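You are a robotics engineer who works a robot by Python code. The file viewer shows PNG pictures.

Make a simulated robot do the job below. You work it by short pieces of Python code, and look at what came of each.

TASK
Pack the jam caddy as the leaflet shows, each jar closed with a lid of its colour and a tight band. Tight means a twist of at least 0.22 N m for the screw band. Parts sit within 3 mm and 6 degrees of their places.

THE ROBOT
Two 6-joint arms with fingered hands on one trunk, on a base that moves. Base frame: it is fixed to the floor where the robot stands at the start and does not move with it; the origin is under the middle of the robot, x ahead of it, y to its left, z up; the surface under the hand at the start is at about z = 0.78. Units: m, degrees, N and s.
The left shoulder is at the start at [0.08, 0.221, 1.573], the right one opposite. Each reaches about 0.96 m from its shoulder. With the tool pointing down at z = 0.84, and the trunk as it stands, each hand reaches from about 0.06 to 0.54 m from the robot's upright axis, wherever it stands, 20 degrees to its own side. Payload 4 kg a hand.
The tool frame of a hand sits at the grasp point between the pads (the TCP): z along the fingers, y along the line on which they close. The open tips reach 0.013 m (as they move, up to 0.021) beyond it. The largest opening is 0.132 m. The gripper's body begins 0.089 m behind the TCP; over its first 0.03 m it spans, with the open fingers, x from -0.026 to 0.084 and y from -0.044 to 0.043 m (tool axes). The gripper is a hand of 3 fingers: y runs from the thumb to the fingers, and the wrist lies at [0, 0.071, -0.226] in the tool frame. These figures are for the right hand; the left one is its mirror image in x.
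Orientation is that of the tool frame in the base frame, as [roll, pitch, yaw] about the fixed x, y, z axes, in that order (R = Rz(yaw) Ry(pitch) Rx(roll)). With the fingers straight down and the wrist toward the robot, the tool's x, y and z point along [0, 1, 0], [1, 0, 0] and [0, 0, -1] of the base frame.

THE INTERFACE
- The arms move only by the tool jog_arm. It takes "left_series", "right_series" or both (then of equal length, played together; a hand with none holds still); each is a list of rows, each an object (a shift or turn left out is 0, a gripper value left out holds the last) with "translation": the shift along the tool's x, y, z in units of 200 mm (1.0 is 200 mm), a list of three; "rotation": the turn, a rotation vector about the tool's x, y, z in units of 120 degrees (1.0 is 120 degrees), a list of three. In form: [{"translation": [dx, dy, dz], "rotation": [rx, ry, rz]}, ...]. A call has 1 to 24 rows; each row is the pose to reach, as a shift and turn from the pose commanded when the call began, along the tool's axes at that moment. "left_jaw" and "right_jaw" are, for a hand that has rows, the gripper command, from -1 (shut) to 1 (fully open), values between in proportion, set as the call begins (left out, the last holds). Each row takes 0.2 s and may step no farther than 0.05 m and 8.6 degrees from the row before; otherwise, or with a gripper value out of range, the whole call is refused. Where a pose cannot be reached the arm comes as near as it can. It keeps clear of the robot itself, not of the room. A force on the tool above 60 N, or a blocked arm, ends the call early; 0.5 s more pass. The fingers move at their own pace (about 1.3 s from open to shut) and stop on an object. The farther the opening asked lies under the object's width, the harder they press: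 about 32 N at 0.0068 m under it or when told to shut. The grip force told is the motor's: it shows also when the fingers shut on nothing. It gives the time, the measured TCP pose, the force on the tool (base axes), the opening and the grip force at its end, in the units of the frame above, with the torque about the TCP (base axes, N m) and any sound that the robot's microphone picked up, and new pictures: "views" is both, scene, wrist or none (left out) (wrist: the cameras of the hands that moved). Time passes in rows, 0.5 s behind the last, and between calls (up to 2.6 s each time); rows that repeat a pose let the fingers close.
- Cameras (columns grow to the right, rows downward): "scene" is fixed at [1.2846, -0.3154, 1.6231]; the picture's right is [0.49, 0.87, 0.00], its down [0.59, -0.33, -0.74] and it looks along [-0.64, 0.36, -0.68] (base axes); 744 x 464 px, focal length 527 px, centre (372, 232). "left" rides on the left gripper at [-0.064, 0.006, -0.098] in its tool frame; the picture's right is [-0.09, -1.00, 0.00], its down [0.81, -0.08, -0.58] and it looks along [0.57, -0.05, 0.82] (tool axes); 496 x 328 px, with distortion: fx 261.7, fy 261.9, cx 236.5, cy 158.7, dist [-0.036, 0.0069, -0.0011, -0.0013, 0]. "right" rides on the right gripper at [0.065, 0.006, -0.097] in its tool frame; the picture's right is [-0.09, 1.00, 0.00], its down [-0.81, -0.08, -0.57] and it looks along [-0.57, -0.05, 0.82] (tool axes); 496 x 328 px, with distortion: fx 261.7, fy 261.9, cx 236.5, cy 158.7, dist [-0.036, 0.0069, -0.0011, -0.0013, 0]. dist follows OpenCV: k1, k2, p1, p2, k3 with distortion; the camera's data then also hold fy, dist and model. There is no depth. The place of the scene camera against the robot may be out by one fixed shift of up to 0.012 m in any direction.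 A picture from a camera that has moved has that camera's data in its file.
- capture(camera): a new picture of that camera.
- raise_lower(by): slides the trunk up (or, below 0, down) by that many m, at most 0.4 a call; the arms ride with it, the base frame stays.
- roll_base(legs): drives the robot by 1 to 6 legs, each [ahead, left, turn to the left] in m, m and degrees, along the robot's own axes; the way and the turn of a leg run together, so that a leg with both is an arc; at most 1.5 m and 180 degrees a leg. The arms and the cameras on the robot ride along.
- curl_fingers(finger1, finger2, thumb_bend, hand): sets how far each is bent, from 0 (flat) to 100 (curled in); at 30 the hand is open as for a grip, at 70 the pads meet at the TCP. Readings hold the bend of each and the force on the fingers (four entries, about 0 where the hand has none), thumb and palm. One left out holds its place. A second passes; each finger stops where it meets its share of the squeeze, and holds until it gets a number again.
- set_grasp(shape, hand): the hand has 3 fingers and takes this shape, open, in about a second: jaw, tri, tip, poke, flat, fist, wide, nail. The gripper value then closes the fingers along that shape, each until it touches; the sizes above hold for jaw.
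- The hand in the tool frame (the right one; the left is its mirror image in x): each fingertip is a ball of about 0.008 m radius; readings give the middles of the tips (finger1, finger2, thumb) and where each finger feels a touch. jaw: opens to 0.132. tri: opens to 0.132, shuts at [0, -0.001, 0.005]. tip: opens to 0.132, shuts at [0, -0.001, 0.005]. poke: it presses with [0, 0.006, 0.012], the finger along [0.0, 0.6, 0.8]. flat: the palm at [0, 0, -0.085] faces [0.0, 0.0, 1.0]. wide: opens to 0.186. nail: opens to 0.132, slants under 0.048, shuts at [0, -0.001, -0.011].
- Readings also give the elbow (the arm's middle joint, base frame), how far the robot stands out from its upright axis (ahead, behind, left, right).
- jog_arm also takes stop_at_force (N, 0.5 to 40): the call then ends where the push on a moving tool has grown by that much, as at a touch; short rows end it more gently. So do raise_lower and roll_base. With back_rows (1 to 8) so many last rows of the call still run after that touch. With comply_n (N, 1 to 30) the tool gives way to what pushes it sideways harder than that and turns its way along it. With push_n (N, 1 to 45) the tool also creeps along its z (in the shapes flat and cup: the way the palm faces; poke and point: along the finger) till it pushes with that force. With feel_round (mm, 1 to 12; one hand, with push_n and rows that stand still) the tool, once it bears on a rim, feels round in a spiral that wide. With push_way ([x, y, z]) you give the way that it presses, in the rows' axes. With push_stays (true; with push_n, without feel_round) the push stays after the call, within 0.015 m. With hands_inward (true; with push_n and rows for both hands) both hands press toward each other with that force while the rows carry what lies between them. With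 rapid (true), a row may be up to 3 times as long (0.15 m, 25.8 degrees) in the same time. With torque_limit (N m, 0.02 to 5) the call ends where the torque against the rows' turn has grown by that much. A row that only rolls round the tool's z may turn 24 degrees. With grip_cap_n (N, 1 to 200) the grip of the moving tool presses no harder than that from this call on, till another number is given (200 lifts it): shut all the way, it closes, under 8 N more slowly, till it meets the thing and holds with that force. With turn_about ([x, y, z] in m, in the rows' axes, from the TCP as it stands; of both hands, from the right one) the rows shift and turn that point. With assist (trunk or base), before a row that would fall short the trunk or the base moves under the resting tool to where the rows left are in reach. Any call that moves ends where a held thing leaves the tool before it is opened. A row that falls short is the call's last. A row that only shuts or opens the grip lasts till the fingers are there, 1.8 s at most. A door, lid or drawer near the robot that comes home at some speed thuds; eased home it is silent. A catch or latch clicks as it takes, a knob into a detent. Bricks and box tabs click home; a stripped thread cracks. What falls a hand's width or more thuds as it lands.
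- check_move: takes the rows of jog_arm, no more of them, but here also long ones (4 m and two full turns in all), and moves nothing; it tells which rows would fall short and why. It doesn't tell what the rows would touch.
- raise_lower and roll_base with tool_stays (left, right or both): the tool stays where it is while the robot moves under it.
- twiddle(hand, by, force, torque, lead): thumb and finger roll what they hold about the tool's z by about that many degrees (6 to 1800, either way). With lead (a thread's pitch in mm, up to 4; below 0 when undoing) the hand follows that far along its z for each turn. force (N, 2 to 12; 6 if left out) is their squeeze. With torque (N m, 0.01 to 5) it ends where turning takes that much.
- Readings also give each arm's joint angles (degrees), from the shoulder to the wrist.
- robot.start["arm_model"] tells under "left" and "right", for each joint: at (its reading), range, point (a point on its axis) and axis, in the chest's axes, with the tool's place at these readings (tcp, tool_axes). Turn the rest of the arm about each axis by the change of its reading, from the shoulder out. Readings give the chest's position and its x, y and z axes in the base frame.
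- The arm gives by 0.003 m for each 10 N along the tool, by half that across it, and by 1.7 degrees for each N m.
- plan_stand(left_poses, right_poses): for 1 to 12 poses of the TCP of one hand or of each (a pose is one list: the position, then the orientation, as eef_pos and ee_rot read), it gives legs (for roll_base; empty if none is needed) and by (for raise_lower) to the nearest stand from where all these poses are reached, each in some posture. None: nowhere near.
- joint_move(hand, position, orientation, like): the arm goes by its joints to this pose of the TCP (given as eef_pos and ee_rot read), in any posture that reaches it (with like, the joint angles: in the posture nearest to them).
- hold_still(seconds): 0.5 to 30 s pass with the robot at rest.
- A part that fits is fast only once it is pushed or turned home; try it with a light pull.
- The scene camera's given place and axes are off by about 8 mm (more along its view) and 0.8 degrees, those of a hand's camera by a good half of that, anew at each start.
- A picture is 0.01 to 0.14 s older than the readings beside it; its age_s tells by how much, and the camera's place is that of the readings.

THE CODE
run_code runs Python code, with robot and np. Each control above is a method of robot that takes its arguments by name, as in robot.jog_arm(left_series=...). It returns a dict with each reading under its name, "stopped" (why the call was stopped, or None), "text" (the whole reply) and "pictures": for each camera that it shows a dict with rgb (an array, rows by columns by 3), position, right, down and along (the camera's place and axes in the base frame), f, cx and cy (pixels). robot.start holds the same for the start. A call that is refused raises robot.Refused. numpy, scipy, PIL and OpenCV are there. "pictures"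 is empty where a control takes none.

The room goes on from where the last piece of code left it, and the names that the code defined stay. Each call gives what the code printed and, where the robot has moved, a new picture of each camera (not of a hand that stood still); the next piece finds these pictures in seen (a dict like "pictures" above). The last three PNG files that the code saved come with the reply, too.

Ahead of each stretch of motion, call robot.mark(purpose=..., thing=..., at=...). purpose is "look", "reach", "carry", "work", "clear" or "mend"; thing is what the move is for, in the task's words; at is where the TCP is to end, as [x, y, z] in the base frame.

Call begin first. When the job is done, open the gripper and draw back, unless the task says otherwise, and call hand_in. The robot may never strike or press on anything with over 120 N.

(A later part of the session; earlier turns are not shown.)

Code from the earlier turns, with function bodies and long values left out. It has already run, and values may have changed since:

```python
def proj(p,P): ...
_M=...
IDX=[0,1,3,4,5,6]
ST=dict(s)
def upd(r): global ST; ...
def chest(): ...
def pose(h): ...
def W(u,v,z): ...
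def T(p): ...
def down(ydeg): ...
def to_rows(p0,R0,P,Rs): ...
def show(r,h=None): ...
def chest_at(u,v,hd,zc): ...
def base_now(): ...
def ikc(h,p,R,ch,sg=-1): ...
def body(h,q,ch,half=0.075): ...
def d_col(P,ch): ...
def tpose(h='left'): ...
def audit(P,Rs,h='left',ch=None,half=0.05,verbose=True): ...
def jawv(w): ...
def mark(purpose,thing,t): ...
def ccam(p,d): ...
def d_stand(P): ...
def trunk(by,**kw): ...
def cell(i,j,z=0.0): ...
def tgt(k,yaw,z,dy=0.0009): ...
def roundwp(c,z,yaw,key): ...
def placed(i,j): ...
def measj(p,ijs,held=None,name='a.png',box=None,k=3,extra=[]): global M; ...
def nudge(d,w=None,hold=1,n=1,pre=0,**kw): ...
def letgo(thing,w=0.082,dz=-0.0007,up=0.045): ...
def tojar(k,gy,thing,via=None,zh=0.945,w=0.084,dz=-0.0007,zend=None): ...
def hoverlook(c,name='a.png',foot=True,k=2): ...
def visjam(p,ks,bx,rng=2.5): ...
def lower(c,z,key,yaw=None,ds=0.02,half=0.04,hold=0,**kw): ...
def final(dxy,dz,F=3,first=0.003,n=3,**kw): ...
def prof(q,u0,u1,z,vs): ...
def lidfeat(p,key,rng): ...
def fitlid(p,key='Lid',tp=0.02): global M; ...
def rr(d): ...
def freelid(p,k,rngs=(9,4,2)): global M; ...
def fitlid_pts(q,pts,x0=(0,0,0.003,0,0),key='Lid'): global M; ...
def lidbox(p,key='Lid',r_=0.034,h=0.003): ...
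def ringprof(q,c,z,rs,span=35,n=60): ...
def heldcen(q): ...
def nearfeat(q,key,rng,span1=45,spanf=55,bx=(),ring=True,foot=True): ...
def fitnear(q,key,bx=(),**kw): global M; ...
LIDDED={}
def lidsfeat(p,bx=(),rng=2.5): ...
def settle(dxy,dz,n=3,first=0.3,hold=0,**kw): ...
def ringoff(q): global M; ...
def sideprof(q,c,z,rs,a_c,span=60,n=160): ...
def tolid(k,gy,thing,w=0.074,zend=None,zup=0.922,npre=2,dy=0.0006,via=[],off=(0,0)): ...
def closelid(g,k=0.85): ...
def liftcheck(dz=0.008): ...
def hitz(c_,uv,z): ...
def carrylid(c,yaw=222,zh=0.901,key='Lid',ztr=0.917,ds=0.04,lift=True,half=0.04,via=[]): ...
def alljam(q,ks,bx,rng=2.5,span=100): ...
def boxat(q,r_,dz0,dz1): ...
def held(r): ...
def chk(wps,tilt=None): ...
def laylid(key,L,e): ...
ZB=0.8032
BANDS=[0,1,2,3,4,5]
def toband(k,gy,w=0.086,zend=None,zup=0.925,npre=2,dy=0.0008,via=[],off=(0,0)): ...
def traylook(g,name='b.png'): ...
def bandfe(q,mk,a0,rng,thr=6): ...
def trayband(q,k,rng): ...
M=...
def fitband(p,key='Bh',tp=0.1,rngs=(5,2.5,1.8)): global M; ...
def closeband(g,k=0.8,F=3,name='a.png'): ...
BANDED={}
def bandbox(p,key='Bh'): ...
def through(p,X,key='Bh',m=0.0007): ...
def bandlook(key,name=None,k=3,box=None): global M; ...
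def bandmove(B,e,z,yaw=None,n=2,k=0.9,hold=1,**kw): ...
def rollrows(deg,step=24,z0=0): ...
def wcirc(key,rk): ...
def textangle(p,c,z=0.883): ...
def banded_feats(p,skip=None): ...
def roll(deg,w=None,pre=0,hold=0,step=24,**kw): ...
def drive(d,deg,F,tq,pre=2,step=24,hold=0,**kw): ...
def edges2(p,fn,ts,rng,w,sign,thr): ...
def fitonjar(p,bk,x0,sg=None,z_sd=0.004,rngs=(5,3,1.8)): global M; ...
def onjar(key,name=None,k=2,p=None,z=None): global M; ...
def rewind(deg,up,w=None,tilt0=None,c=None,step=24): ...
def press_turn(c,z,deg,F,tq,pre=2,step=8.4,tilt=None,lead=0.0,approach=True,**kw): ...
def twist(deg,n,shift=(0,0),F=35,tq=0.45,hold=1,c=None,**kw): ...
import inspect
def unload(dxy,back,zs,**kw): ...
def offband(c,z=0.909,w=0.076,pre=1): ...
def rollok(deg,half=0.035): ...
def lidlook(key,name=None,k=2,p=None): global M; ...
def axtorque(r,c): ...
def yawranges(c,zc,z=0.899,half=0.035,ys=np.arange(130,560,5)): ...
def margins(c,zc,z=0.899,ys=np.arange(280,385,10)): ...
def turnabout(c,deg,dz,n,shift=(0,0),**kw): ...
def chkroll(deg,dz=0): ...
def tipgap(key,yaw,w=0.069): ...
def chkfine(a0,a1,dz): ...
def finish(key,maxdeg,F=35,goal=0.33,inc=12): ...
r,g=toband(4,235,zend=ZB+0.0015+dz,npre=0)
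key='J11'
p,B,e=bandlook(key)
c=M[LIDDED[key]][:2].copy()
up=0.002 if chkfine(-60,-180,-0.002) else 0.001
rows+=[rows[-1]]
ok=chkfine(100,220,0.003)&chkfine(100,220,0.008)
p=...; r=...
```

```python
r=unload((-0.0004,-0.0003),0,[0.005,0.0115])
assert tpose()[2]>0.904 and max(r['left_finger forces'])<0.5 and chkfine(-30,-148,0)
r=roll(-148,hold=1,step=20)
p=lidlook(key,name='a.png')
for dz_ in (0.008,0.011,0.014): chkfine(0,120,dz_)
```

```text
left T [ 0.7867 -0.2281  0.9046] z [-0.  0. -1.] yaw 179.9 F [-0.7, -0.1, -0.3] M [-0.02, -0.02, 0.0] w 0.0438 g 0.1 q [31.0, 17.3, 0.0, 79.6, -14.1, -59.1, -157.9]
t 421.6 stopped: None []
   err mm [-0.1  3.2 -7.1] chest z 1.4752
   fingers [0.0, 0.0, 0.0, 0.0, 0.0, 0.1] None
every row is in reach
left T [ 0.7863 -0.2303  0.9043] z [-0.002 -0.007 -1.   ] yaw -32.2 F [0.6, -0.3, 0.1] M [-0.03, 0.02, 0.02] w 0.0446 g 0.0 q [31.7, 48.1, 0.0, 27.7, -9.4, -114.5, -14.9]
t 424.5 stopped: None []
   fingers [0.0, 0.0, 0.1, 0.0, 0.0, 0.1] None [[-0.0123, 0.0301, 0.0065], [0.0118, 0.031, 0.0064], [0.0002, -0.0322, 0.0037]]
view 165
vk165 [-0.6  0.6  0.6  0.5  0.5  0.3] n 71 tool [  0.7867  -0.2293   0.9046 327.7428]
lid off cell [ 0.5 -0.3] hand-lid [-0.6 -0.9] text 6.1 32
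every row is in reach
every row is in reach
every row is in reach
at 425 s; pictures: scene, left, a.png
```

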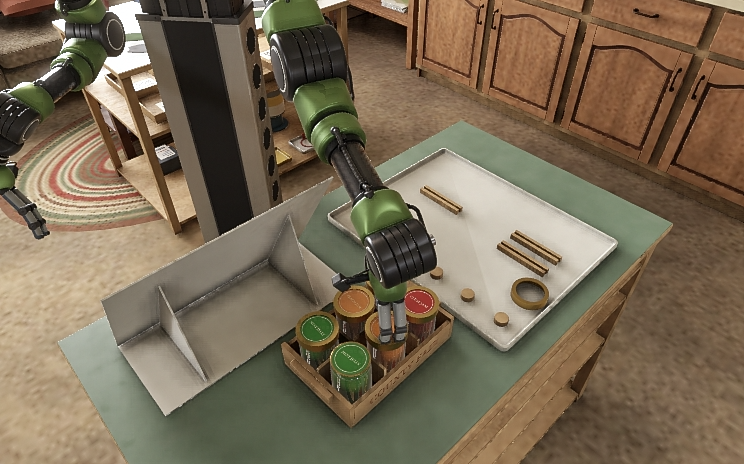

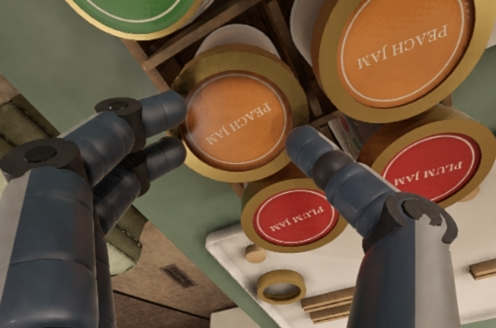

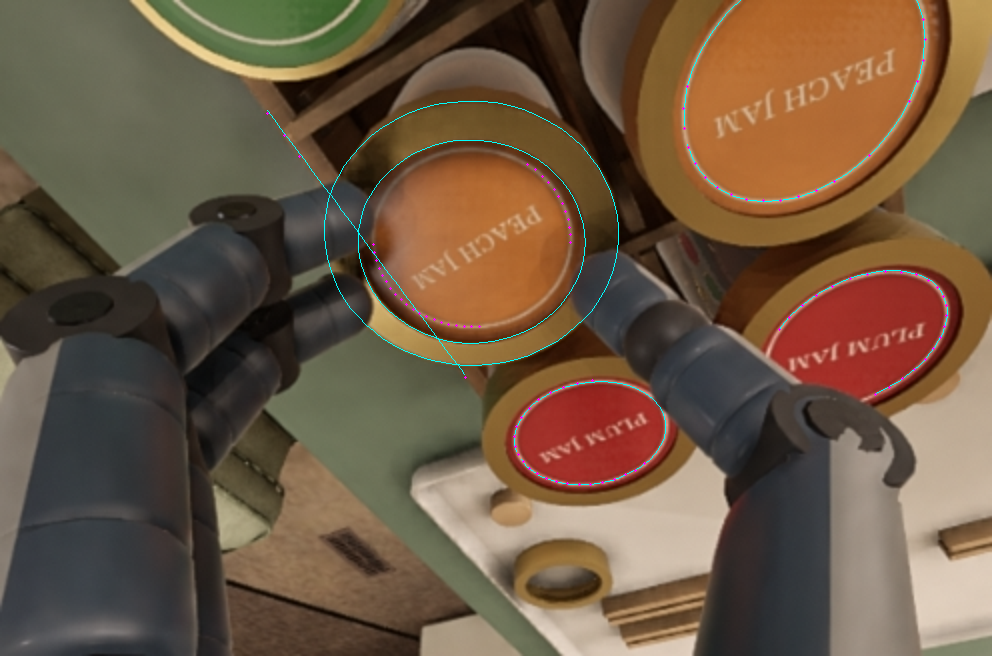

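```python
y0=tpose()[3]
r=drive([0.0002,0.0004,-0.004],121,F=20,tq=0.22,step=18,pre=1,hold=0)
p=lidlook(key); print('axis torque %.3f'%axtorque(r,M[key]))
if not r['stopped'] and abs(tpose()[3]-(y0-121))<4:
    finish(key,30)
p=lidlook(key,name='a.png')
```

```text
left T [ 0.7876 -0.2305  0.9   ] z [ 0. -0. -1.] yaw -32.2 F [-0.8, 0.1, 21.2] M [0.06, 0.38, -0.02] w 0.0465 g 0.0 q [31.7, 54.8, 0.0, 13.0, -9.2, -106.7, -13.4]
t 425.7 stopped: None []
   fingers [2.9, 3.7, 0.0, 0.0, 15.0, 0.1] [[-0.0127, 0.0298, 0.0141], [0.0121, 0.0307, 0.0144], [-0.0003, -0.0349, 0.0135]] [[-0.0116, 0.0306, 0.0051], [0.0123, 0.0309, 0.0049], [0.0002, -0.0322, 0.0037]] None
view 166
vk166 [-0.4  0.4  0.  -0.2 -0.4  0.2] n 77 tool [  0.7876  -0.2298   0.9    327.737 ]
lid off cell [ 0.5 -0.3] hand-lid [ 0.3 -1.4] text 5.3 54
axis torque -0.021
view 167
vk167 [-0.5  0.4 -0.2 -0.1 -0.3  1.5] n 85 tool [  0.7876  -0.2294   0.8998 327.7832]
lid off cell [ 0.5 -0. ] hand-lid [ 0.3 -1.3] text 5.3 53
at 426 s; pictures: scene, left, a.png
```

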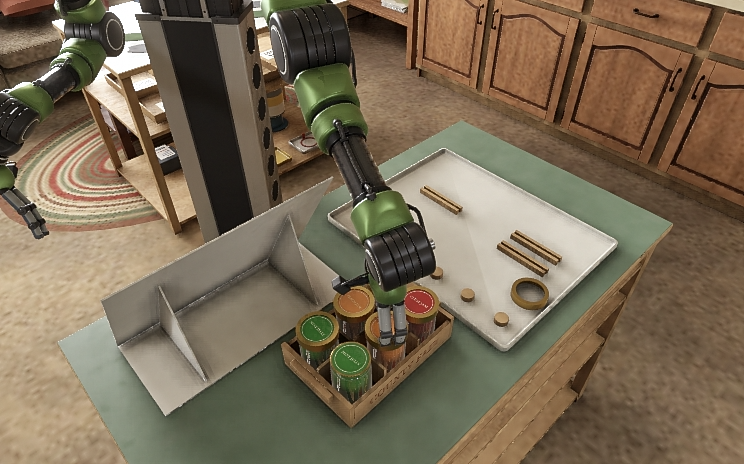

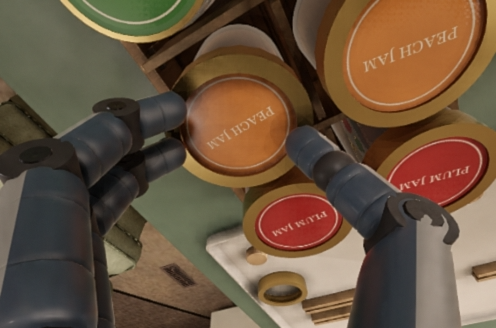

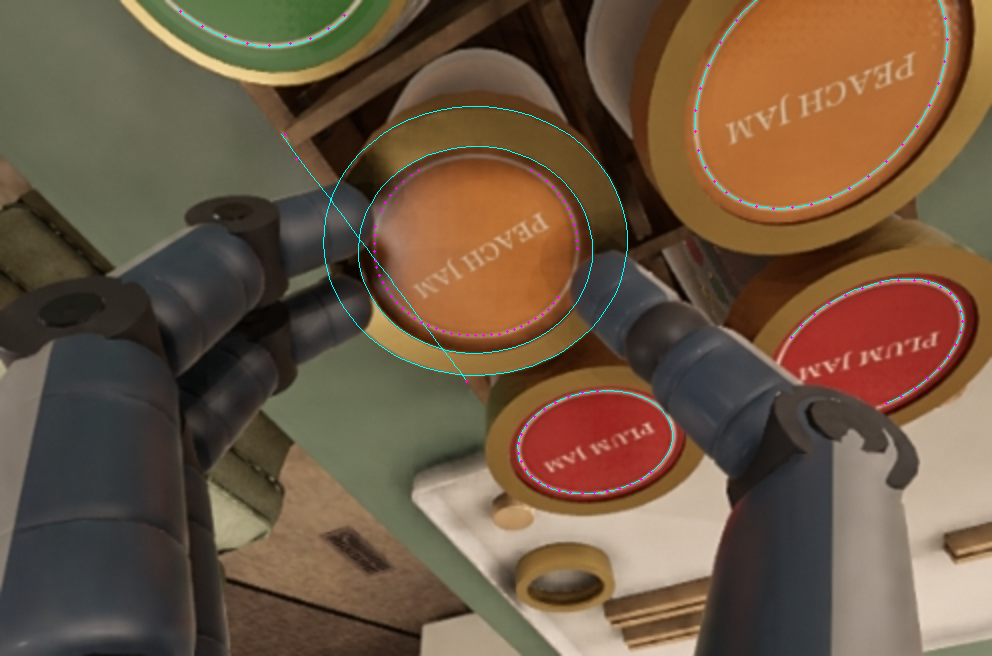

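```python
y0=tpose()[3]
r=drive([0,0,0],121,F=17,tq=0.22,step=18,pre=-1,hold=0)
p=lidlook(key); print('axis torque %.3f'%axtorque(r,M[key]))
if not r['stopped'] and abs(tpose()[3]-(y0-121))<4:
    finish(key,30)
p=lidlook(key,name='a.png')
```

```text
left T [ 0.7881 -0.2273  0.8999] z [ 0.006 -0.001 -1.   ] yaw -152.8 F [-2.0, 3.8, 15.1] M [-0.01, 0.18, -0.04] w 0.0452 g 0.1 q [27.9, 20.5, 0.0, 73.4, -31.7, -68.4, -125.4]
t 427.7 stopped: None []
   fingers [7.6, 2.2, 0.0, 0.0, 4.7, 0.0] [[-0.013, 0.0324, 0.0142], [0.0106, 0.0314, 0.013], [-0.0021, -0.0338, 0.0143]] [[-0.012, 0.0319, 0.005], [0.0123, 0.0309, 0.0049], [-0.0002, -0.0309, 0.0044]] None
view 168
vk168 [-0.8 -0.5 -0.5  0.5  0.8  0.3] n 50 tool [  0.7868  -0.2284   0.8986 207.2136]
lid off cell [ 0.5 -0.2] hand-lid [-0.5 -0.1] text 6.0 29
axis torque -0.042
left T [ 0.7872 -0.2292  0.8984] z [ 0.002 -0.007 -1.   ] yaw -164.9 F [-4.5, 1.7, 32.4] M [-0.09, 0.59, 0.15] w 0.0455 g 0.1 q [29.2, 19.4, 0.0, 74.7, -24.9, -62.4, -138.4]
t 428.9 stopped: None []
   fingers [16.1, 8.8, 0.0, 0.0, 7.3, 0.0] [[-0.0125, 0.0312, 0.0138], [0.0098, 0.0299, 0.0138], [-0.0024, -0.0344, 0.0139]] [[-0.012, 0.0309, 0.0049], [0.0128, 0.0294, 0.0059], [-0.0002, -0.0309, 0.0044]] None
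   turned 12 axis torque 0.146
left T [ 0.7874 -0.2324  0.8989] z [ 0.004 -0.007 -1.   ] yaw -175.2 F [-2.9, -2.2, 34.2] M [-0.05, 0.61, 0.33] w 0.045 g 0.0 q [30.3, 18.4, 0.0, 76.2, -18.0, -58.5, -150.9]
t 430.1 stopped: None []
   fingers [20.7, 5.8, 0.0, 0.0, 8.0, 0.1] [[-0.0121, 0.0322, 0.0138], [0.0108, 0.0287, 0.0139], [-0.0007, -0.0341, 0.0136]] [[-0.0121, 0.0324, 0.0057], [0.0121, 0.029, 0.0049], [-0.0002, -0.0309, 0.0044]] None
   turned 23 axis torque 0.316
left T [ 0.7875 -0.2328  0.8991] z [ 0.002 -0.007 -1.   ] yaw -177.7 F [-2.4, -4.7, 36.1] M [0.03, 0.61, 0.5] w 0.0443 g 0.1 q [30.7, 18.3, 0.0, 76.4, -15.9, -57.8, -154.1]
t 431.0 stopped: None []
   fingers [21.4, 4.2, 0.0, 0.0, 9.5, 0.0] [[-0.0122, 0.0321, 0.0134], [0.0109, 0.0291, 0.0142], [-0.0023, -0.0333, 0.0148]] [[-0.0121, 0.0324, 0.0057], [0.0121, 0.029, 0.0049], [-0.0002, -0.0309, 0.0044]] None
   turned 26 axis torque 0.483
view 169
vk169 [-1.3  0.1 -0.1  0.5  0.8  0.2] n 51 tool [  0.7869  -0.2323   0.8982 182.2379]
lid off cell [ 0.9 -0.1] hand-lid [-0.7 -4.1] text 4.8 22
at 431 s; pictures: scene, left, a.png
```

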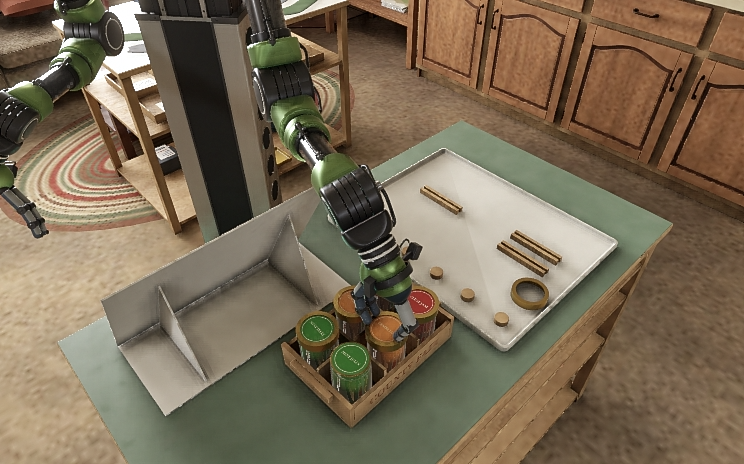

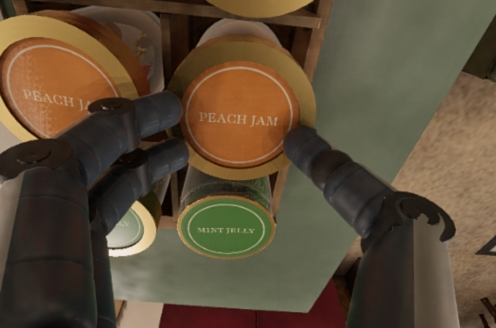

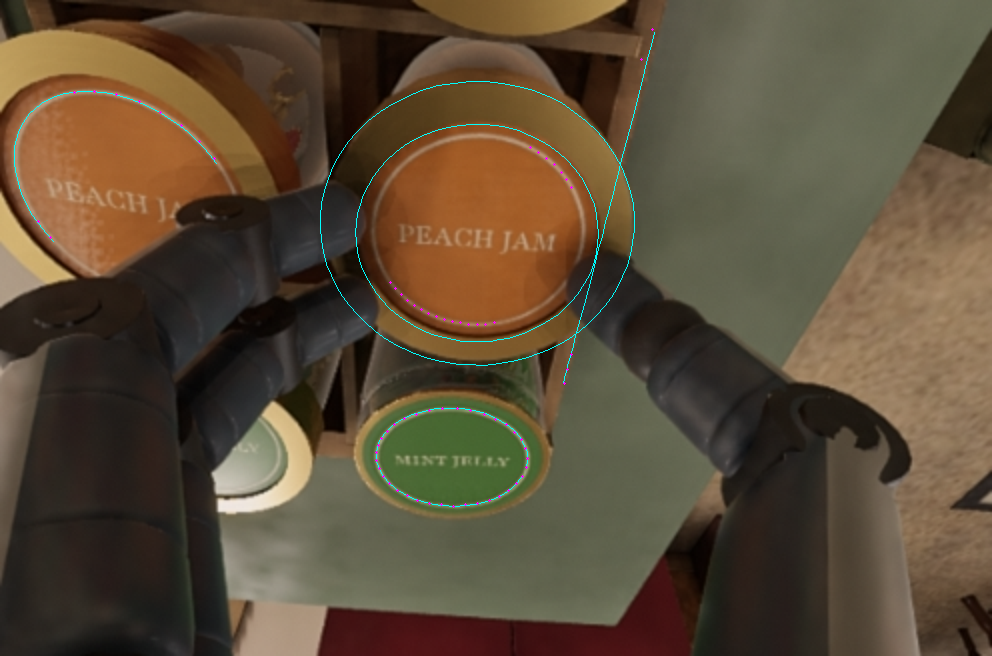

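```python
t=tpose(); mark('clear','screw band',[t[0],t[1],0.91])
r=unload((-0.0006,-0.0008),2.5,[0.003,0.006,0.0085,0.0105,0.015,0.022])
M['B11'][2]=0.8845
p=lidlook(key,name='a.png')
```

```text
left T [ 0.7851 -0.2279  0.9016] z [-0.001 -0.007 -1.   ] yaw -176.4 F [-0.2, 0.1, -0.2] M [-0.03, 0.01, 0.02] w 0.0445 g 0.0 q [30.6, 17.3, 0.0, 78.9, -16.6, -59.5, -153.0]
t 432.8 stopped: None []
   err mm [ -1.2   5.2 -18.6] chest z 1.4757
   fingers [0.0, 0.0, 0.1, 0.0, 0.1, 0.0] None
view 170
vk170 [-0.4 -0.3 -0.2  0.3  1.   1.2] n 62 tool [  0.7853  -0.2292   0.9005 183.5981]
lid off cell [ 0.9 -0.2] hand-lid [-2.5 -0.9] text 5.1 50
at 433 s; pictures: scene, right, a.png
```

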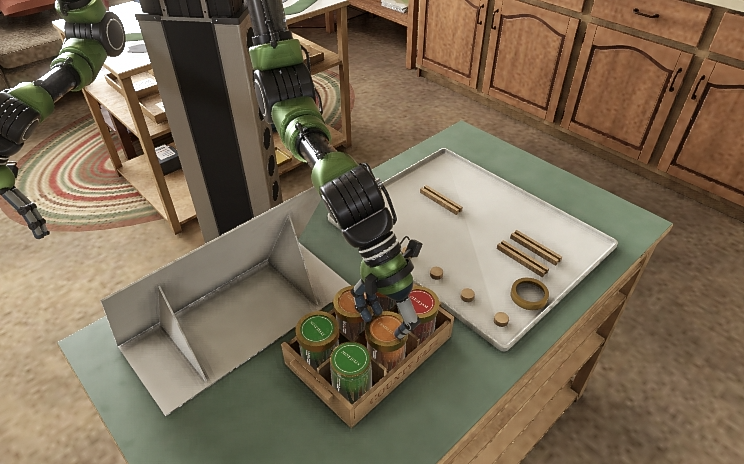

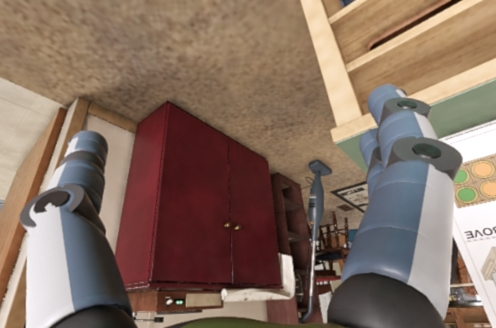

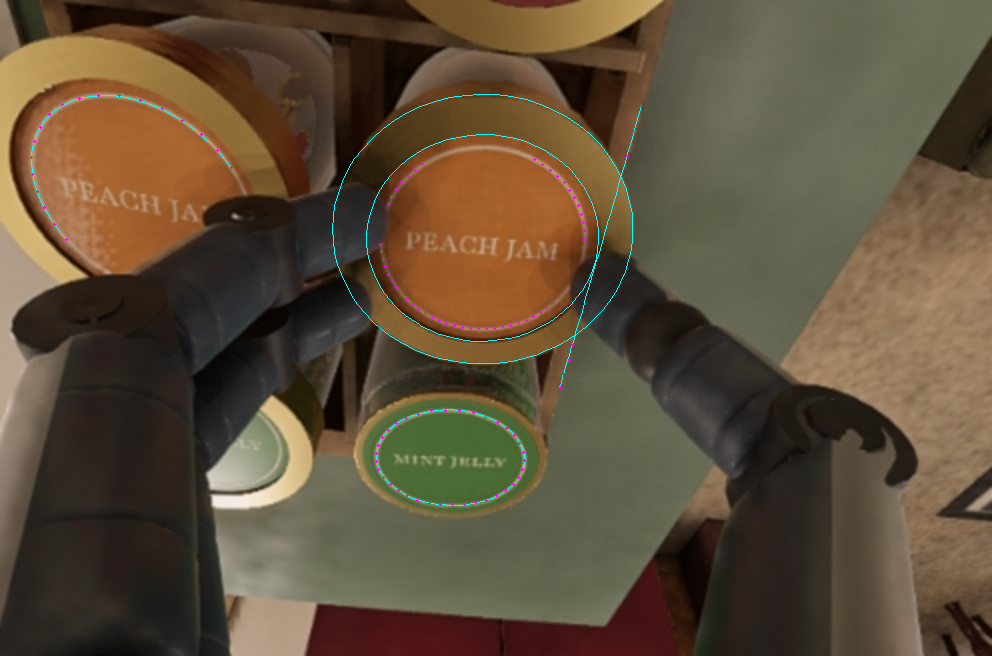

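```python
BANDED['J11']='B11'
for zc in (1.45,1.445,1.44,1.435,1.43):
    ch=chest_at(*base_now(),zc)
    print(zc,'band5 stretch',[round(float(ikc('left',W(*M['band5'],ZB),down(y),ch)[1]),4) for y in (225,230,235,240)])
    o=[]
    for y in range(165,311,10):
        q,d=ikc('left',W(*cell(1,2)[:2],0.897),down(y),ch); cc,rr=body('left',q,ch,0.035); q2,_=ikc('left',W(*cell(1,2)[:2],0.908),down(y),ch)
        o.append('%d:%.3f/%.0f/%.0f'%(y,d,1000*(d_stand(cc)-rr).min(),q2[5]))
    print('   ',' '.join(o))
print([(y,float(tipgap('J12',y)),float(tipgap('J12',y,0.076))) for y in range(218,256,3)])
```

```text
1.45 band5 stretch [0.7189, 0.7219, 0.7252, 0.729]
    165:0.614/23/-60 175:0.617/24/-62 185:0.622/26/-65 195:0.629/27/-69 205:0.637/28/-74 215:0.646/29/-79 225:0.656/32/-84 235:0.666/37/-89 245:0.677/43/-94 255:0.688/50/-99 265:0.698/61/-103 275:0.707/75/-106 285:0.716/95/-108 295:0.723/126/-108 305:0.729/129/-107
1.445 band5 stretch [0.7159, 0.719, 0.7224, 0.7261]
    165:0.612/21/-61 175:0.615/22/-63 185:0.619/23/-66 195:0.626/24/-70 205:0.634/25/-75 215:0.643/26/-80 225:0.653/28/-85 235:0.664/33/-90 245:0.675/39/-95 255:0.685/46/-100 265:0.696/56/-104 275:0.705/70/-107 285:0.714/87/-109 295:0.721/119/-110 305:0.727/127/-107
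1.44 band5 stretch [0.713, 0.7161, 0.7195, 0.7232]
    165:0.609/18/-61 175:0.612/19/-63 185:0.617/20/-67 195:0.623/22/-71 205:0.632/22/-75 215:0.641/23/-80 225:0.651/25/-86 235:0.662/30/-91 245:0.672/35/-96 255:0.683/42/-100 265:0.693/52/-105 275:0.703/64/-108 285:0.711/80/-110 295:0.719/103/-112 305:0.724/125/-110
1.435 band5 stretch [0.7101, 0.7132, 0.7166, 0.7204]
    165:0.606/15/-62 175:0.609/16/-64 185:0.614/17/-67 195:0.621/19/-71 205:0.629/19/-76 215:0.638/20/-81 225:0.649/22/-86 235:0.659/26/-91 245:0.670/31/-96 255:0.681/37/-101 265:0.691/47/-105 275:0.701/59/-109 285:0.709/74/-111 295:0.716/93/-113 305:0.722/123/-113
1.43 band5 stretch [0.7073, 0.7104, 0.7138, 0.7176]
    165:0.604/13/-63 175:0.607/14/-65 185:0.612/15/-68 195:0.618/16/-72 205:0.627/16/-77 215:0.636/17/-82 225:0.646/19/-87 235:0.657/23/-92 245:0.668/27/-97 255:0.679/33/-102 265:0.689/43/-106 275:0.698/54/-110 285:0.707/68/-112 295:0.714/84/-114 305:0.720/109/-115
[(218, 0.1, -1.8), (221, 1.7, 0.1), (224, 3.4, 2.0), (227, 5.2, 4.1), (230, 7.1, 6.3), (233, 9.1, 8.6), (236, 9.3, 7.9), (239, 7.2, 5.6), (242, 5.3, 3.4), (245, 3.4, 1.3), (248, 1.6, -0.7), (251, 0.0, -2.5), (254, -1.4, -4.2)]
at 433 s; pictures: none, as the robot has not moved
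```

```python
exec(inspect.getsource(audit).replace('<0.7165','<0.7205'))
dz=ST['chest position'][2]-1.44
r,g=toband(5,232,w=0.085,zend=ZB+0.0015+dz,npre=0)
p=traylook(g)
```

```text
audit n=11 stretch 0.721 jointmargin 11 bend>=39 stand 0.039 column 0.146 jump 16 NOT OK
Traceback (most recent call last):
  File "code228", line 3, in <module>
    r,g=toband(5,232,w=0.085,zend=ZB+0.0015+dz,npre=0)
        ~~~~~~^^^^^^^^^^^^^^^^^^^^^^^^^^^^^^^^^^^^^^^^
  File "code148", line 6, in toband
    P,Rs=plan(wps,ds=0.044,rad=0.03); assert audit(P,Rs,half=0.052)
                                             ~~~~~^^^^^^^^^^^^^^^^^
AssertionError
at 433 s; pictures: none, as the robot has not moved
```

```python
def audit(P,Rs,h='left',ch=None,half=0.05,verbose=True):
    ch=ch or chest(); rg=_M[h]['rng']; o=[]; qs=[]
    for p,R in zip(P,Rs):
        q,d=ikc(h,p,R,ch); c,r=body(h,q,ch,half); qs.append(q)
        o.append([d,np.minimum(q-rg[:,0],rg[:,1]-q)[IDX].min(),abs(q[5]),(d_stand(c)-r).min(),(d_col(c,ch)-r).min()])
    o=np.array(o); jump=np.abs(np.diff(qs,axis=0)).max() if len(qs)>1 else 0
    ok=o[:,0].max()<0.722 and o[:,1].min()>0.5 and o[:,3].min()>0.012 and o[:,4].min()>0.005 and jump<60
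    if verbose or not ok: print('audit n=%d stretch %.3f jointmargin %.0f bend>=%.0f stand %.3f column %.3f jump %.0f'%(len(P),o[:,0].max(),o[:,1].min(),o[:,2].min(),o[:,3].min(),o[:,4].min(),jump),'ok' if ok else 'NOT OK')
    return ok
dz=ST['chest position'][2]-1.438
g=tgt('band5',230,ZB,dy=0.0008); wps=[[0.83,0.0,0.93,225],[g[0],g[1],ZB+dz-0.004,230]]
P=np.array([W(*w_[:3]) for w_ in wps]); Rs=np.array([down(w_[3]) for w_ in wps]); tx=robot.check_move(left_series=to_rows(*pose('left'),P,Rs))['text']; print(tx)
if tx.startswith('every'):
    r,g=toband(5,230,w=0.085,zend=ZB+0.0015+dz,npre=0)
    p=traylook(g)
```

```text
every row is in reach
left fingertips at the last pose, as now bent (base frame): [[0.806, 0.279, 0.833], [0.827, 0.266, 0.833], [0.843, 0.328, 0.835]]
audit n=11 stretch 0.719 jointmargin 19 bend>=41 stand 0.039 column 0.146 jump 15 ok
left T [0.8771 0.0926 0.8428] z [ 0.005  0.005 -1.   ] yaw -130.2 F [-0.1, 0.3, -0.2] M [-0.02, -0.02, 0.0] w 0.0845 g 0.0 q [60.3, 42.3, 0.0, 27.2, -37.5, -42.7, -118.3]
t 435.6 stopped: None []
   err mm [1.1 1.2 0.4] chest z 1.4755
view 171
rms 0.56 n 42 it 2
vk171 [ 0.6  0.2 -0.2  0.1 -0.2  0. ] tool [  0.8782   0.0922   0.842  229.768 ]
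rms 0.56 n 42 it 0
vk171 [ 0.6  0.2 -0.2  0.1 -0.2  0. ] tool [  0.8782   0.0922   0.842  229.768 ]
to go mm [ -2.2  -0.8 -38.8] tips z [0.8349 0.8366 0.8385]
at 436 s; pictures: scene, left, b.png
```

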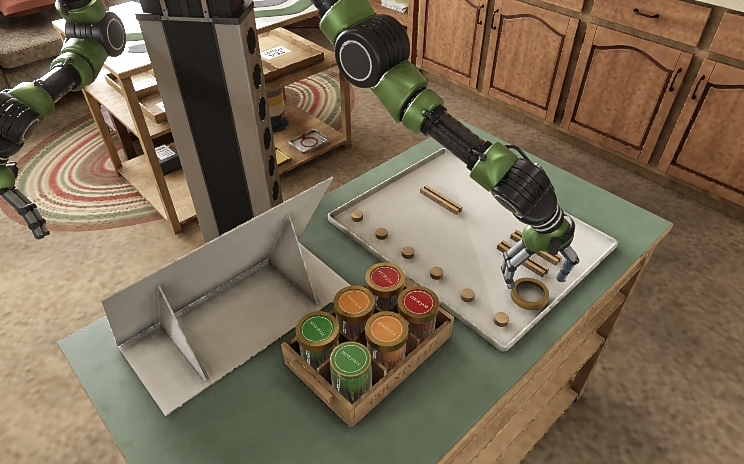

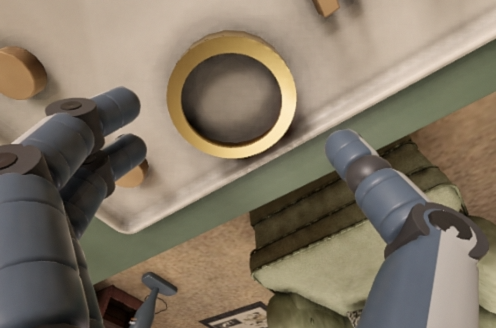

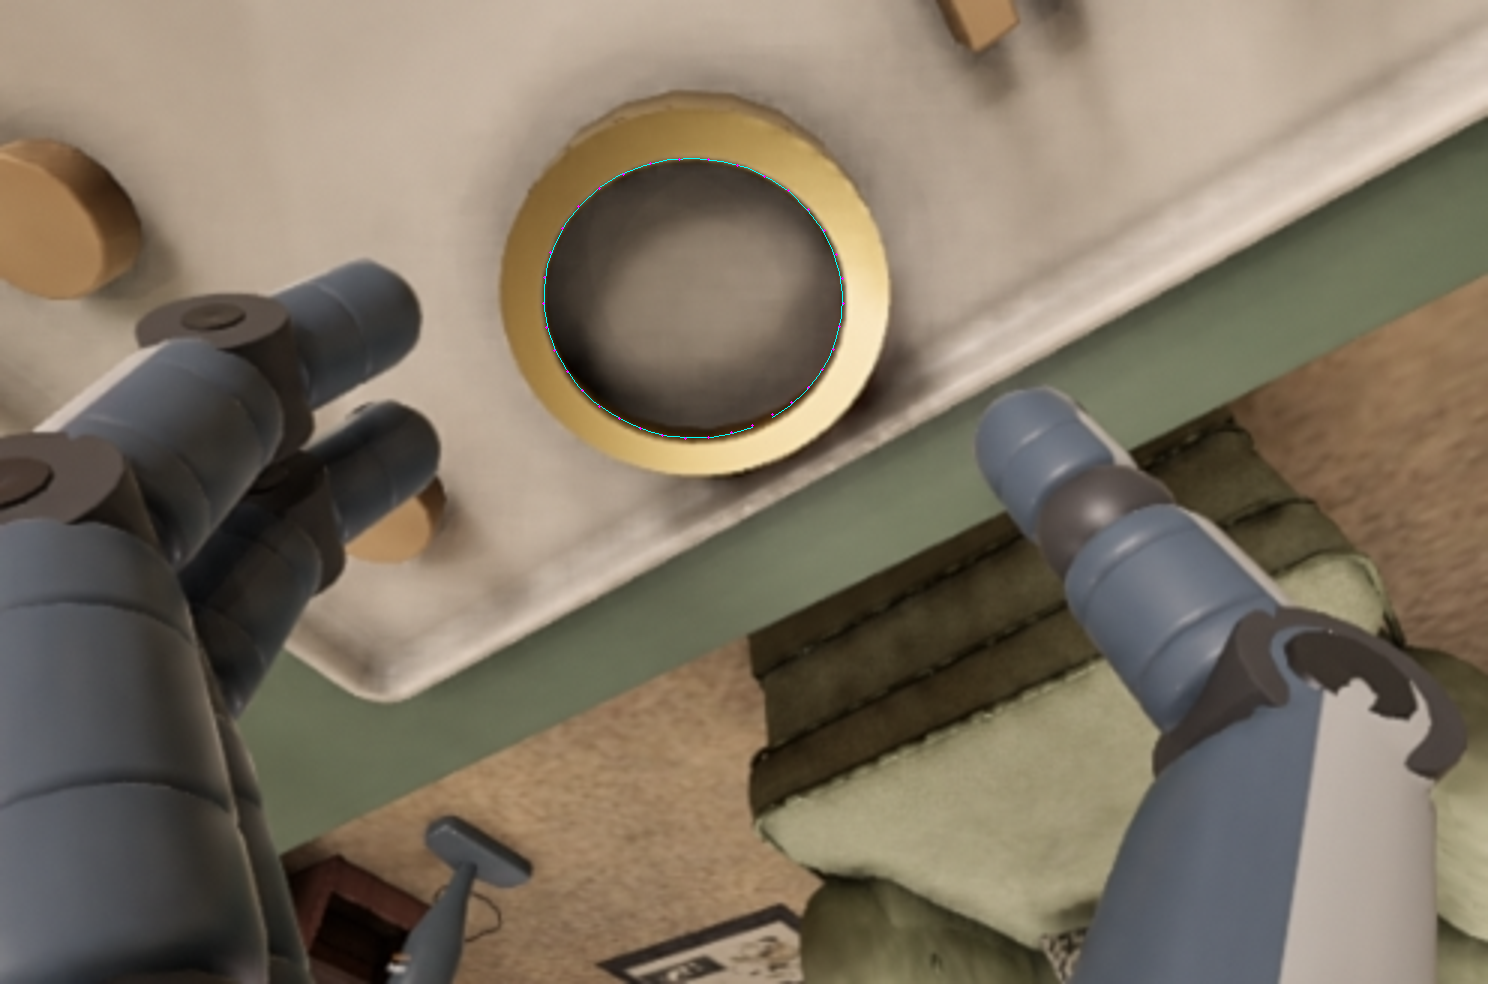

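```python
c_=ccam(p,dict(M))
from scipy.optimize import least_squares
def back(px,z):
    s=least_squares(lambda x:proj(c_,W(x[0],x[1],z)[None])[0]-np.array(px)/3+1/3,[0.9,0.1]); return s.x.round(4)
print('outer',back((1100,318),0.795),'inner top',back((1100,290),0.795),'foot',back((1090,265),0.787))
r=nudge([-0.0022,-0.0008,0],hold=1)
p=traylook(g,name=None)
```

```text
outer [0.9257 0.1556] inner top [0.9199 0.1576] foot [0.9185 0.1593]
left T [0.8753 0.0912 0.8432] z [ 0.007  0.006 -1.   ] yaw -130.2 F [0.1, 0.4, 0.7] M [0.0, 0.01, 0.02] w 0.0845 g 0.0 q [60.2, 40.7, 0.0, 30.4, -36.6, -43.9, -119.5]
t 436.3 stopped: None []
   err mm [-0.7 -0.2  1.2] chest z 1.4755
view 172
rms 0.59 n 42 it 2
vk172 [ 0.6  0.  -0.1  0.1 -0.2  0. ] tool [  0.8756   0.0907   0.8428 229.7457]
rms 0.59 n 42 it 0
vk172 [ 0.6  0.  -0.1  0.1 -0.2  0. ] tool [  0.8756   0.0907   0.8428 229.7457]
to go mm [  0.4   0.6 -39.6] tips z [0.8356 0.8373 0.8393]
at 436 s; pictures: scene
```

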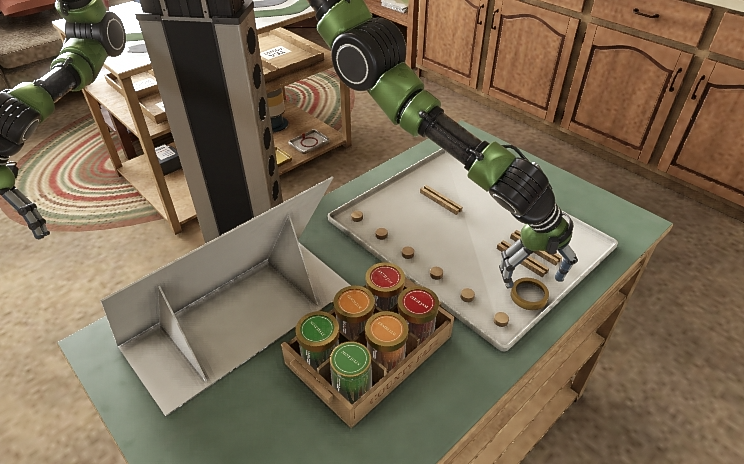

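```python
r=trunk(-0.0388)
p=traylook(g,name=None)
assert np.abs(np.array(g[:3])-tpose()[:3]).max()<0.003
r,p=closeband(g,k=0.6); print(M['Bh'])
```

```text
left T [0.8755 0.0918 0.803 ] z [ 0.006  0.007 -1.   ] yaw -130.2 F [0.5, -0.6, -0.6] M [0.0, 0.0, -0.02] w 0.0845 g 0.1 q [60.3, 40.9, 0.0, 30.1, -36.7, -43.8, -119.4]
t 437.4 stopped: None []
   chest z 1.4383
view 173
rms 0.73 n 42 it 3
vk173 [ 0.7 -0.6  0.8 -0.2 -0.4  0. ] tool [  0.8758   0.091    0.8041 229.7778]
rms 0.69 n 27 it 2
vk173 [ 0.7 -0.6  0.5 -0.  -0.1  0. ] tool [  0.8758   0.0911   0.8038 229.7777]
to go mm [ 0.2  0.3 -0.6] tips z [0.7966 0.7983 0.8003]
left T [0.8752 0.0922 0.8034] z [ 0.006  0.007 -1.   ] yaw -130.2 F [0.4, 0.0, 0.4] M [-0.01, 0.01, 0.02] w 0.0687 g 3.1 q [60.3, 41.1, 0.0, 29.6, -36.9, -43.6, -119.1]
t 439.2 stopped: None []
   err mm [-0.8  0.9 -0. ] chest z 1.4383
[0.7, 1.6, 0.0, 0.0, 2.4, 0.0] [[-0.009, 0.0372, 0.0049], [0.0098, 0.0368, 0.0054], [-0.0008, -0.0341, 0.0045]]
view 174
Bh [ 0.2 -1.3 -0.8] [-0.29 -0.09] [36, 26] sd [0.06 0.03 0.13] [0.14 0.16]
[ 0.0002 -0.0013 -0.0008 -0.0051 -0.0015]
at 439 s; pictures: scene, right, left, a.png
```

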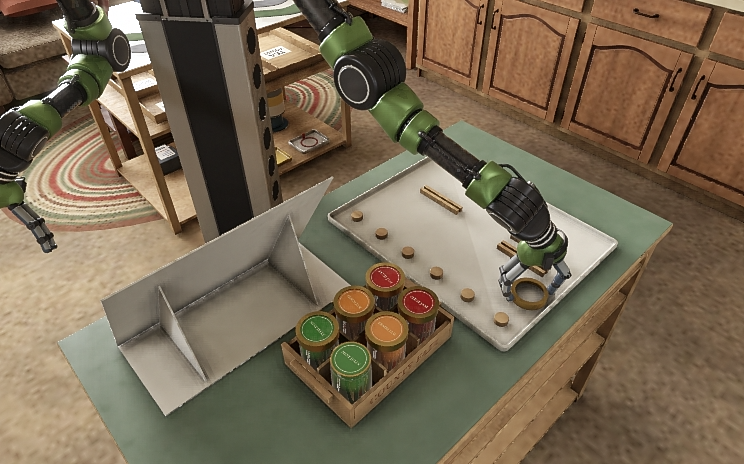

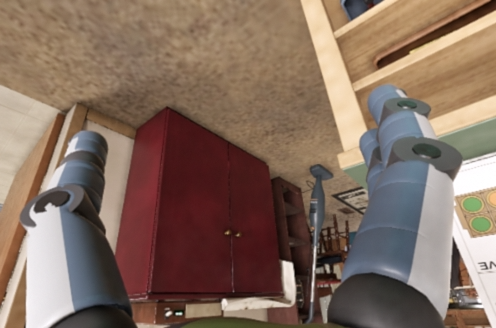

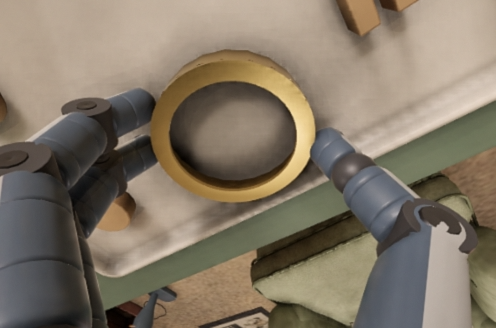

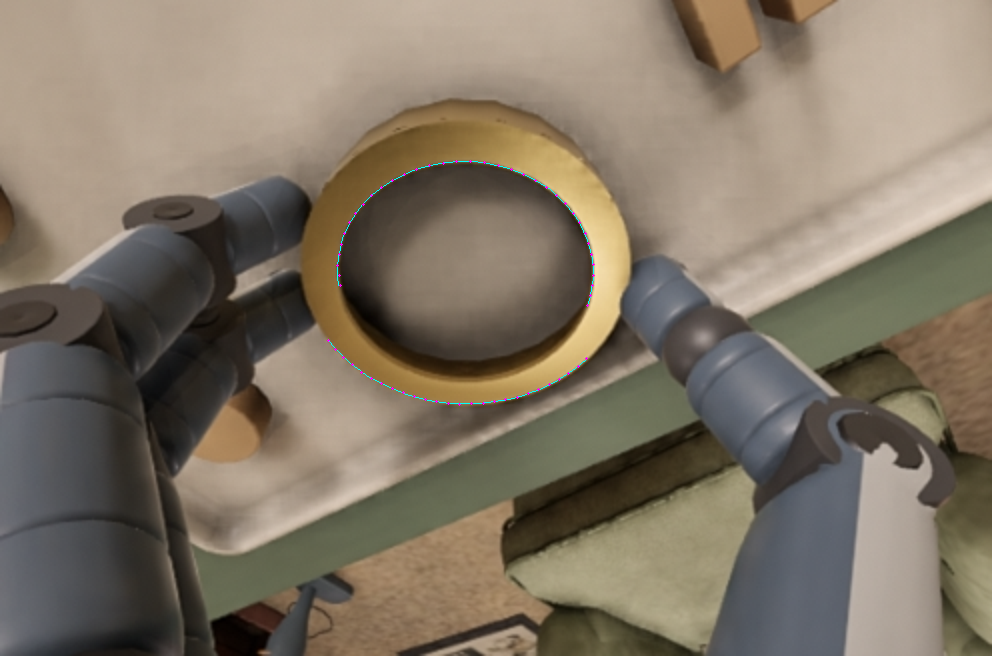

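```python
print(ST['right_force'],T(ST['right_eef_pos']))
BANDS.remove(5); key='J12'; cj=(M[key][:2]+M[LIDDED[key]][:2])/2
mark('carry','screw band',[cj[0],cj[1],0.891])
r=carrylid(cj,yaw=244,zh=0.9035,key='Bh',ztr=0.92,ds=0.044,half=0.045)
p,B,e=bandlook(key,name='a.png',k=2)
```

```text
[-0.5, 0.3, 0.4] [ 0.0957 -0.6333  0.8519]
audit n=14 stretch 0.712 jointmargin 20 bend>=44 stand 0.020 column 0.158 jump 13 ok
left T [ 0.7921 -0.3121  0.9066] z [-0. -0. -1.] yaw -115.9 F [-0.1, 0.1, -0.9] M [-0.04, 0.0, -0.01] w 0.0687 g 3.6 q [19.0, 35.9, 0.0, 56.8, -40.0, -95.4, -87.6]
t 443.4 stopped: None []
   err mm [ 1.9 -2.1  2.3] chest z 1.4366
view 175
Bh [ 0.3 -1.2 -0.7] [-0.53  0.03] [35, 26] sd [0.06 0.04 0.13] [0.14 0.16]
vk175 [-1.1  0.5 -0.3  0.5  0.1  0.3] n 24 tool [  0.7912  -0.3112   0.9057 244.1008]
tmp moved [ 0.7 -0.3] sd [0.31 0.4 ] [4]
band top [ 0.791  -0.3124  0.905 ] tilt [0.29 0.47] | bottom-lid [ 0.5 -0.9] bottom-jar [ 0.6 -0.9] lid moved [-0.1 -0.1] 25 jar off cell [ 0.3 -0.8]
at 443 s; pictures: scene, left, a.png
```

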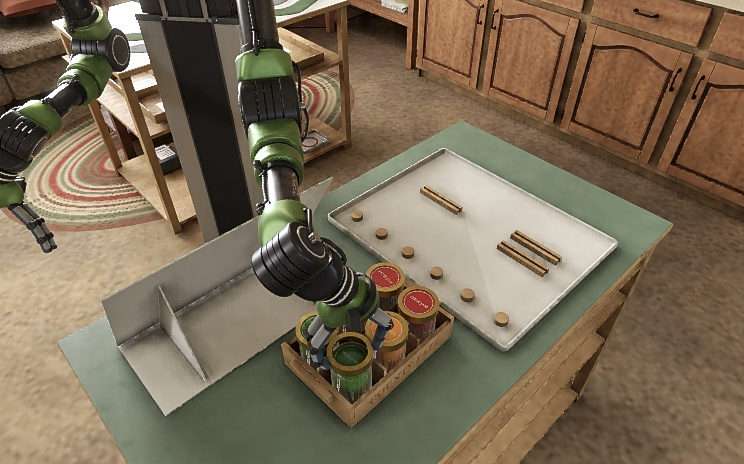

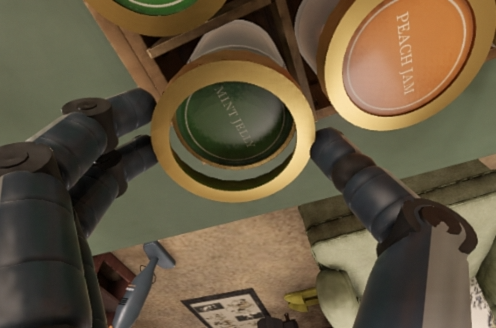

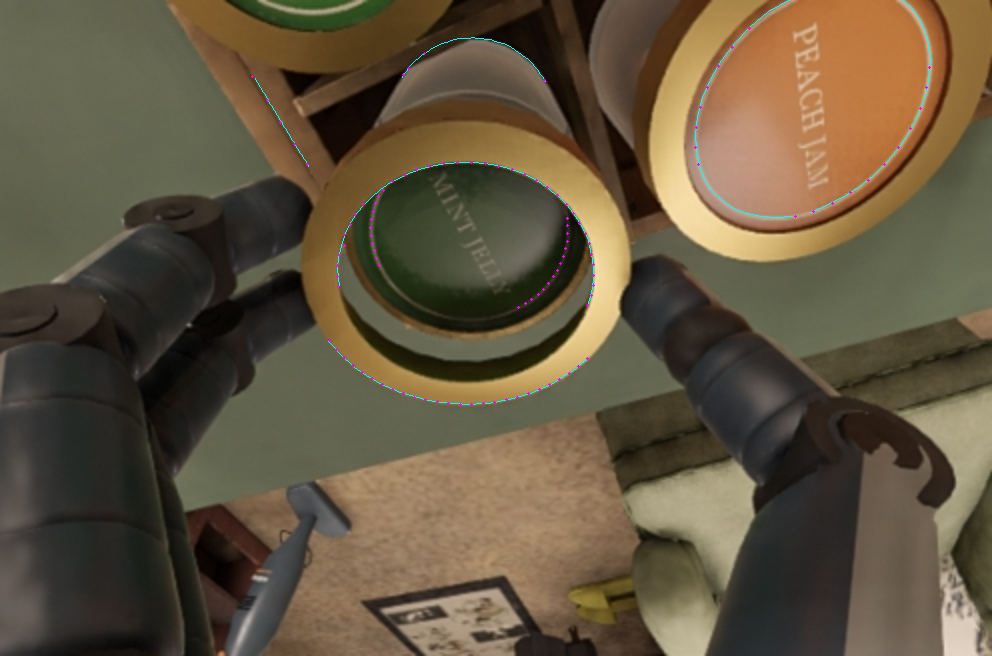

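```python
r=bandmove(B,e,0.8998,k=0.6)
p,B,e=bandlook(key,name='a.png',k=2)
```

```text
audit n=2 stretch 0.674 jointmargin 21 bend>=94 stand 0.036 column 0.166 jump 0 ok
left T [ 0.793  -0.3113  0.9015] z [ 0.005  0.006 -1.   ] yaw -115.9 F [0.2, 0.8, 0.1] M [-0.03, 0.0, -0.01] w 0.0687 g 2.3 q [18.9, 36.0, 0.0, 55.7, -40.4, -94.6, -86.9]
t 444.2 stopped: None []
   err mm [ 2.2 -0.5  1. ] chest z 1.4366
view 176
Bh [ 0.3 -1.2 -0.6] [-0.51  0.1 ] [35, 26] sd [0.06 0.03 0.13] [0.14 0.16]
vk176 [-0.7  0.6  0.3  0.5  0.   0.2] n 28 tool [  0.7925  -0.3106   0.9011 244.103 ]
tmp moved [ 1.  -0.2] sd [0.19 0.19] [16]
band top [ 0.7922 -0.3118  0.9005] tilt [0.05 0.02] | bottom-lid [ 1.8 -0.4] bottom-jar [ 1.5 -0.3] lid moved [-0.1  0.2] 34 jar off cell [ 0.7 -0.7]
at 444 s; pictures: scene, left, a.png
```

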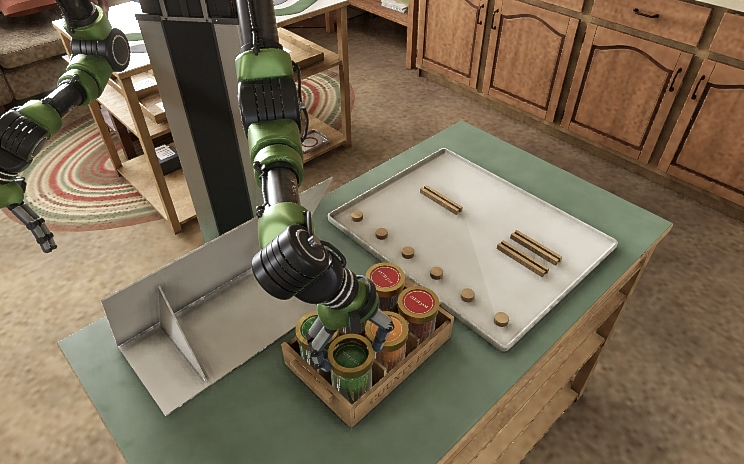

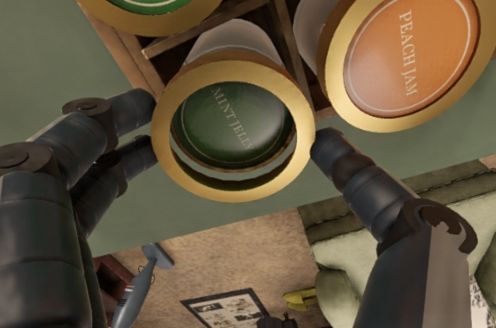

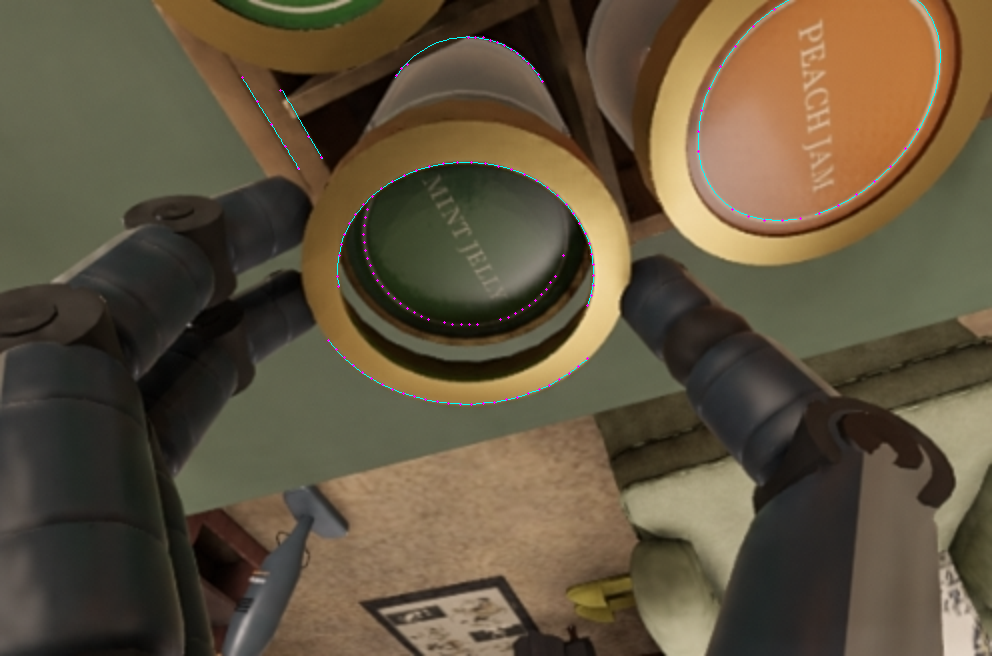

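```python
r=nudge([-0.0016,0.0003,-0.001],hold=1)
p,B,e=bandlook(key)
if np.linalg.norm(e)<0.0008:
    r=nudge([-0.0005-0.7*e[0],-0.7*e[1],-0.014],n=7,hold=0,stop_at_force=2); print(r['left_finger forces'])
    p,B,e=bandlook(key,name='a.png',k=2)
```

```text
left T [ 0.7898 -0.3103  0.8998] z [ 0.005  0.007 -1.   ] yaw -115.9 F [0.3, -0.2, -0.5] M [0.02, 0.0, 0.01] w 0.0687 g 3.1 q [18.8, 35.6, 0.0, 56.0, -40.4, -94.6, -86.8]
t 444.8 stopped: None []
   err mm [-1.1 -0.  -0.3] chest z 1.4366
view 177
Bh [ 0.3 -1.2 -0.8] [-0.51 -0.02] [35, 26] sd [0.06 0.03 0.14] [0.14 0.16]
vk177 [-0.2 -0.2 -0.4  0.3 -0.  -0. ] n 35 tool [  0.7898  -0.3102   0.8994 244.137 ]
tmp moved [ 0.6 -0.2] sd [0.19 0.19] [17]
band top [ 0.7896 -0.3114  0.8986] tilt [-0.04  0.04] | bottom-lid [-0.8  0.3] bottom-jar [-0.6  0.1] lid moved [ 0.1 -0.3] 41 jar off cell [ 0.3 -0.7]
left T [ 0.7903 -0.3102  0.8915] z [ 0.005  0.006 -1.   ] yaw -115.9 F [-0.8, -0.9, 0.5] M [0.0, 0.02, -0.04] w 0.0686 g 2.8 q [18.9, 35.9, 0.0, 54.1, -40.3, -93.4, -85.8]
t 446.6 stopped: stopped in row 7 (left hand): the force on the tool changed by as much as was asked; the commanded pose now lies on the row's line, as far along as the tool got []
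   err mm [0.5 0.1 6.1] chest z 1.4366
[1.0, 1.7, 0.0, 0.0, 2.0, 0.0]
view 178
Bh [-0.  -1.3 -0.4] [-0.49  0.17] [36, 26] sd [0.06 0.03 0.12] [0.14 0.15]
vk178 [-0.4  0.3 -0.1  0.6  0.  -0. ] n 35 tool [  0.7902  -0.3102   0.8912 244.0641]
tmp moved [ 0.4 -0.3] sd [0.19 0.19] [17]
band top [ 0.7896 -0.3114  0.8909] tilt [ 0.12 -0.05] | bottom-lid [-0.8  0.4] bottom-jar [-0.4  0.3] lid moved [ 0.  -0.1] 71 jar off cell [ 0.1 -0.8]
at 447 s; pictures: scene, left, a.png
```

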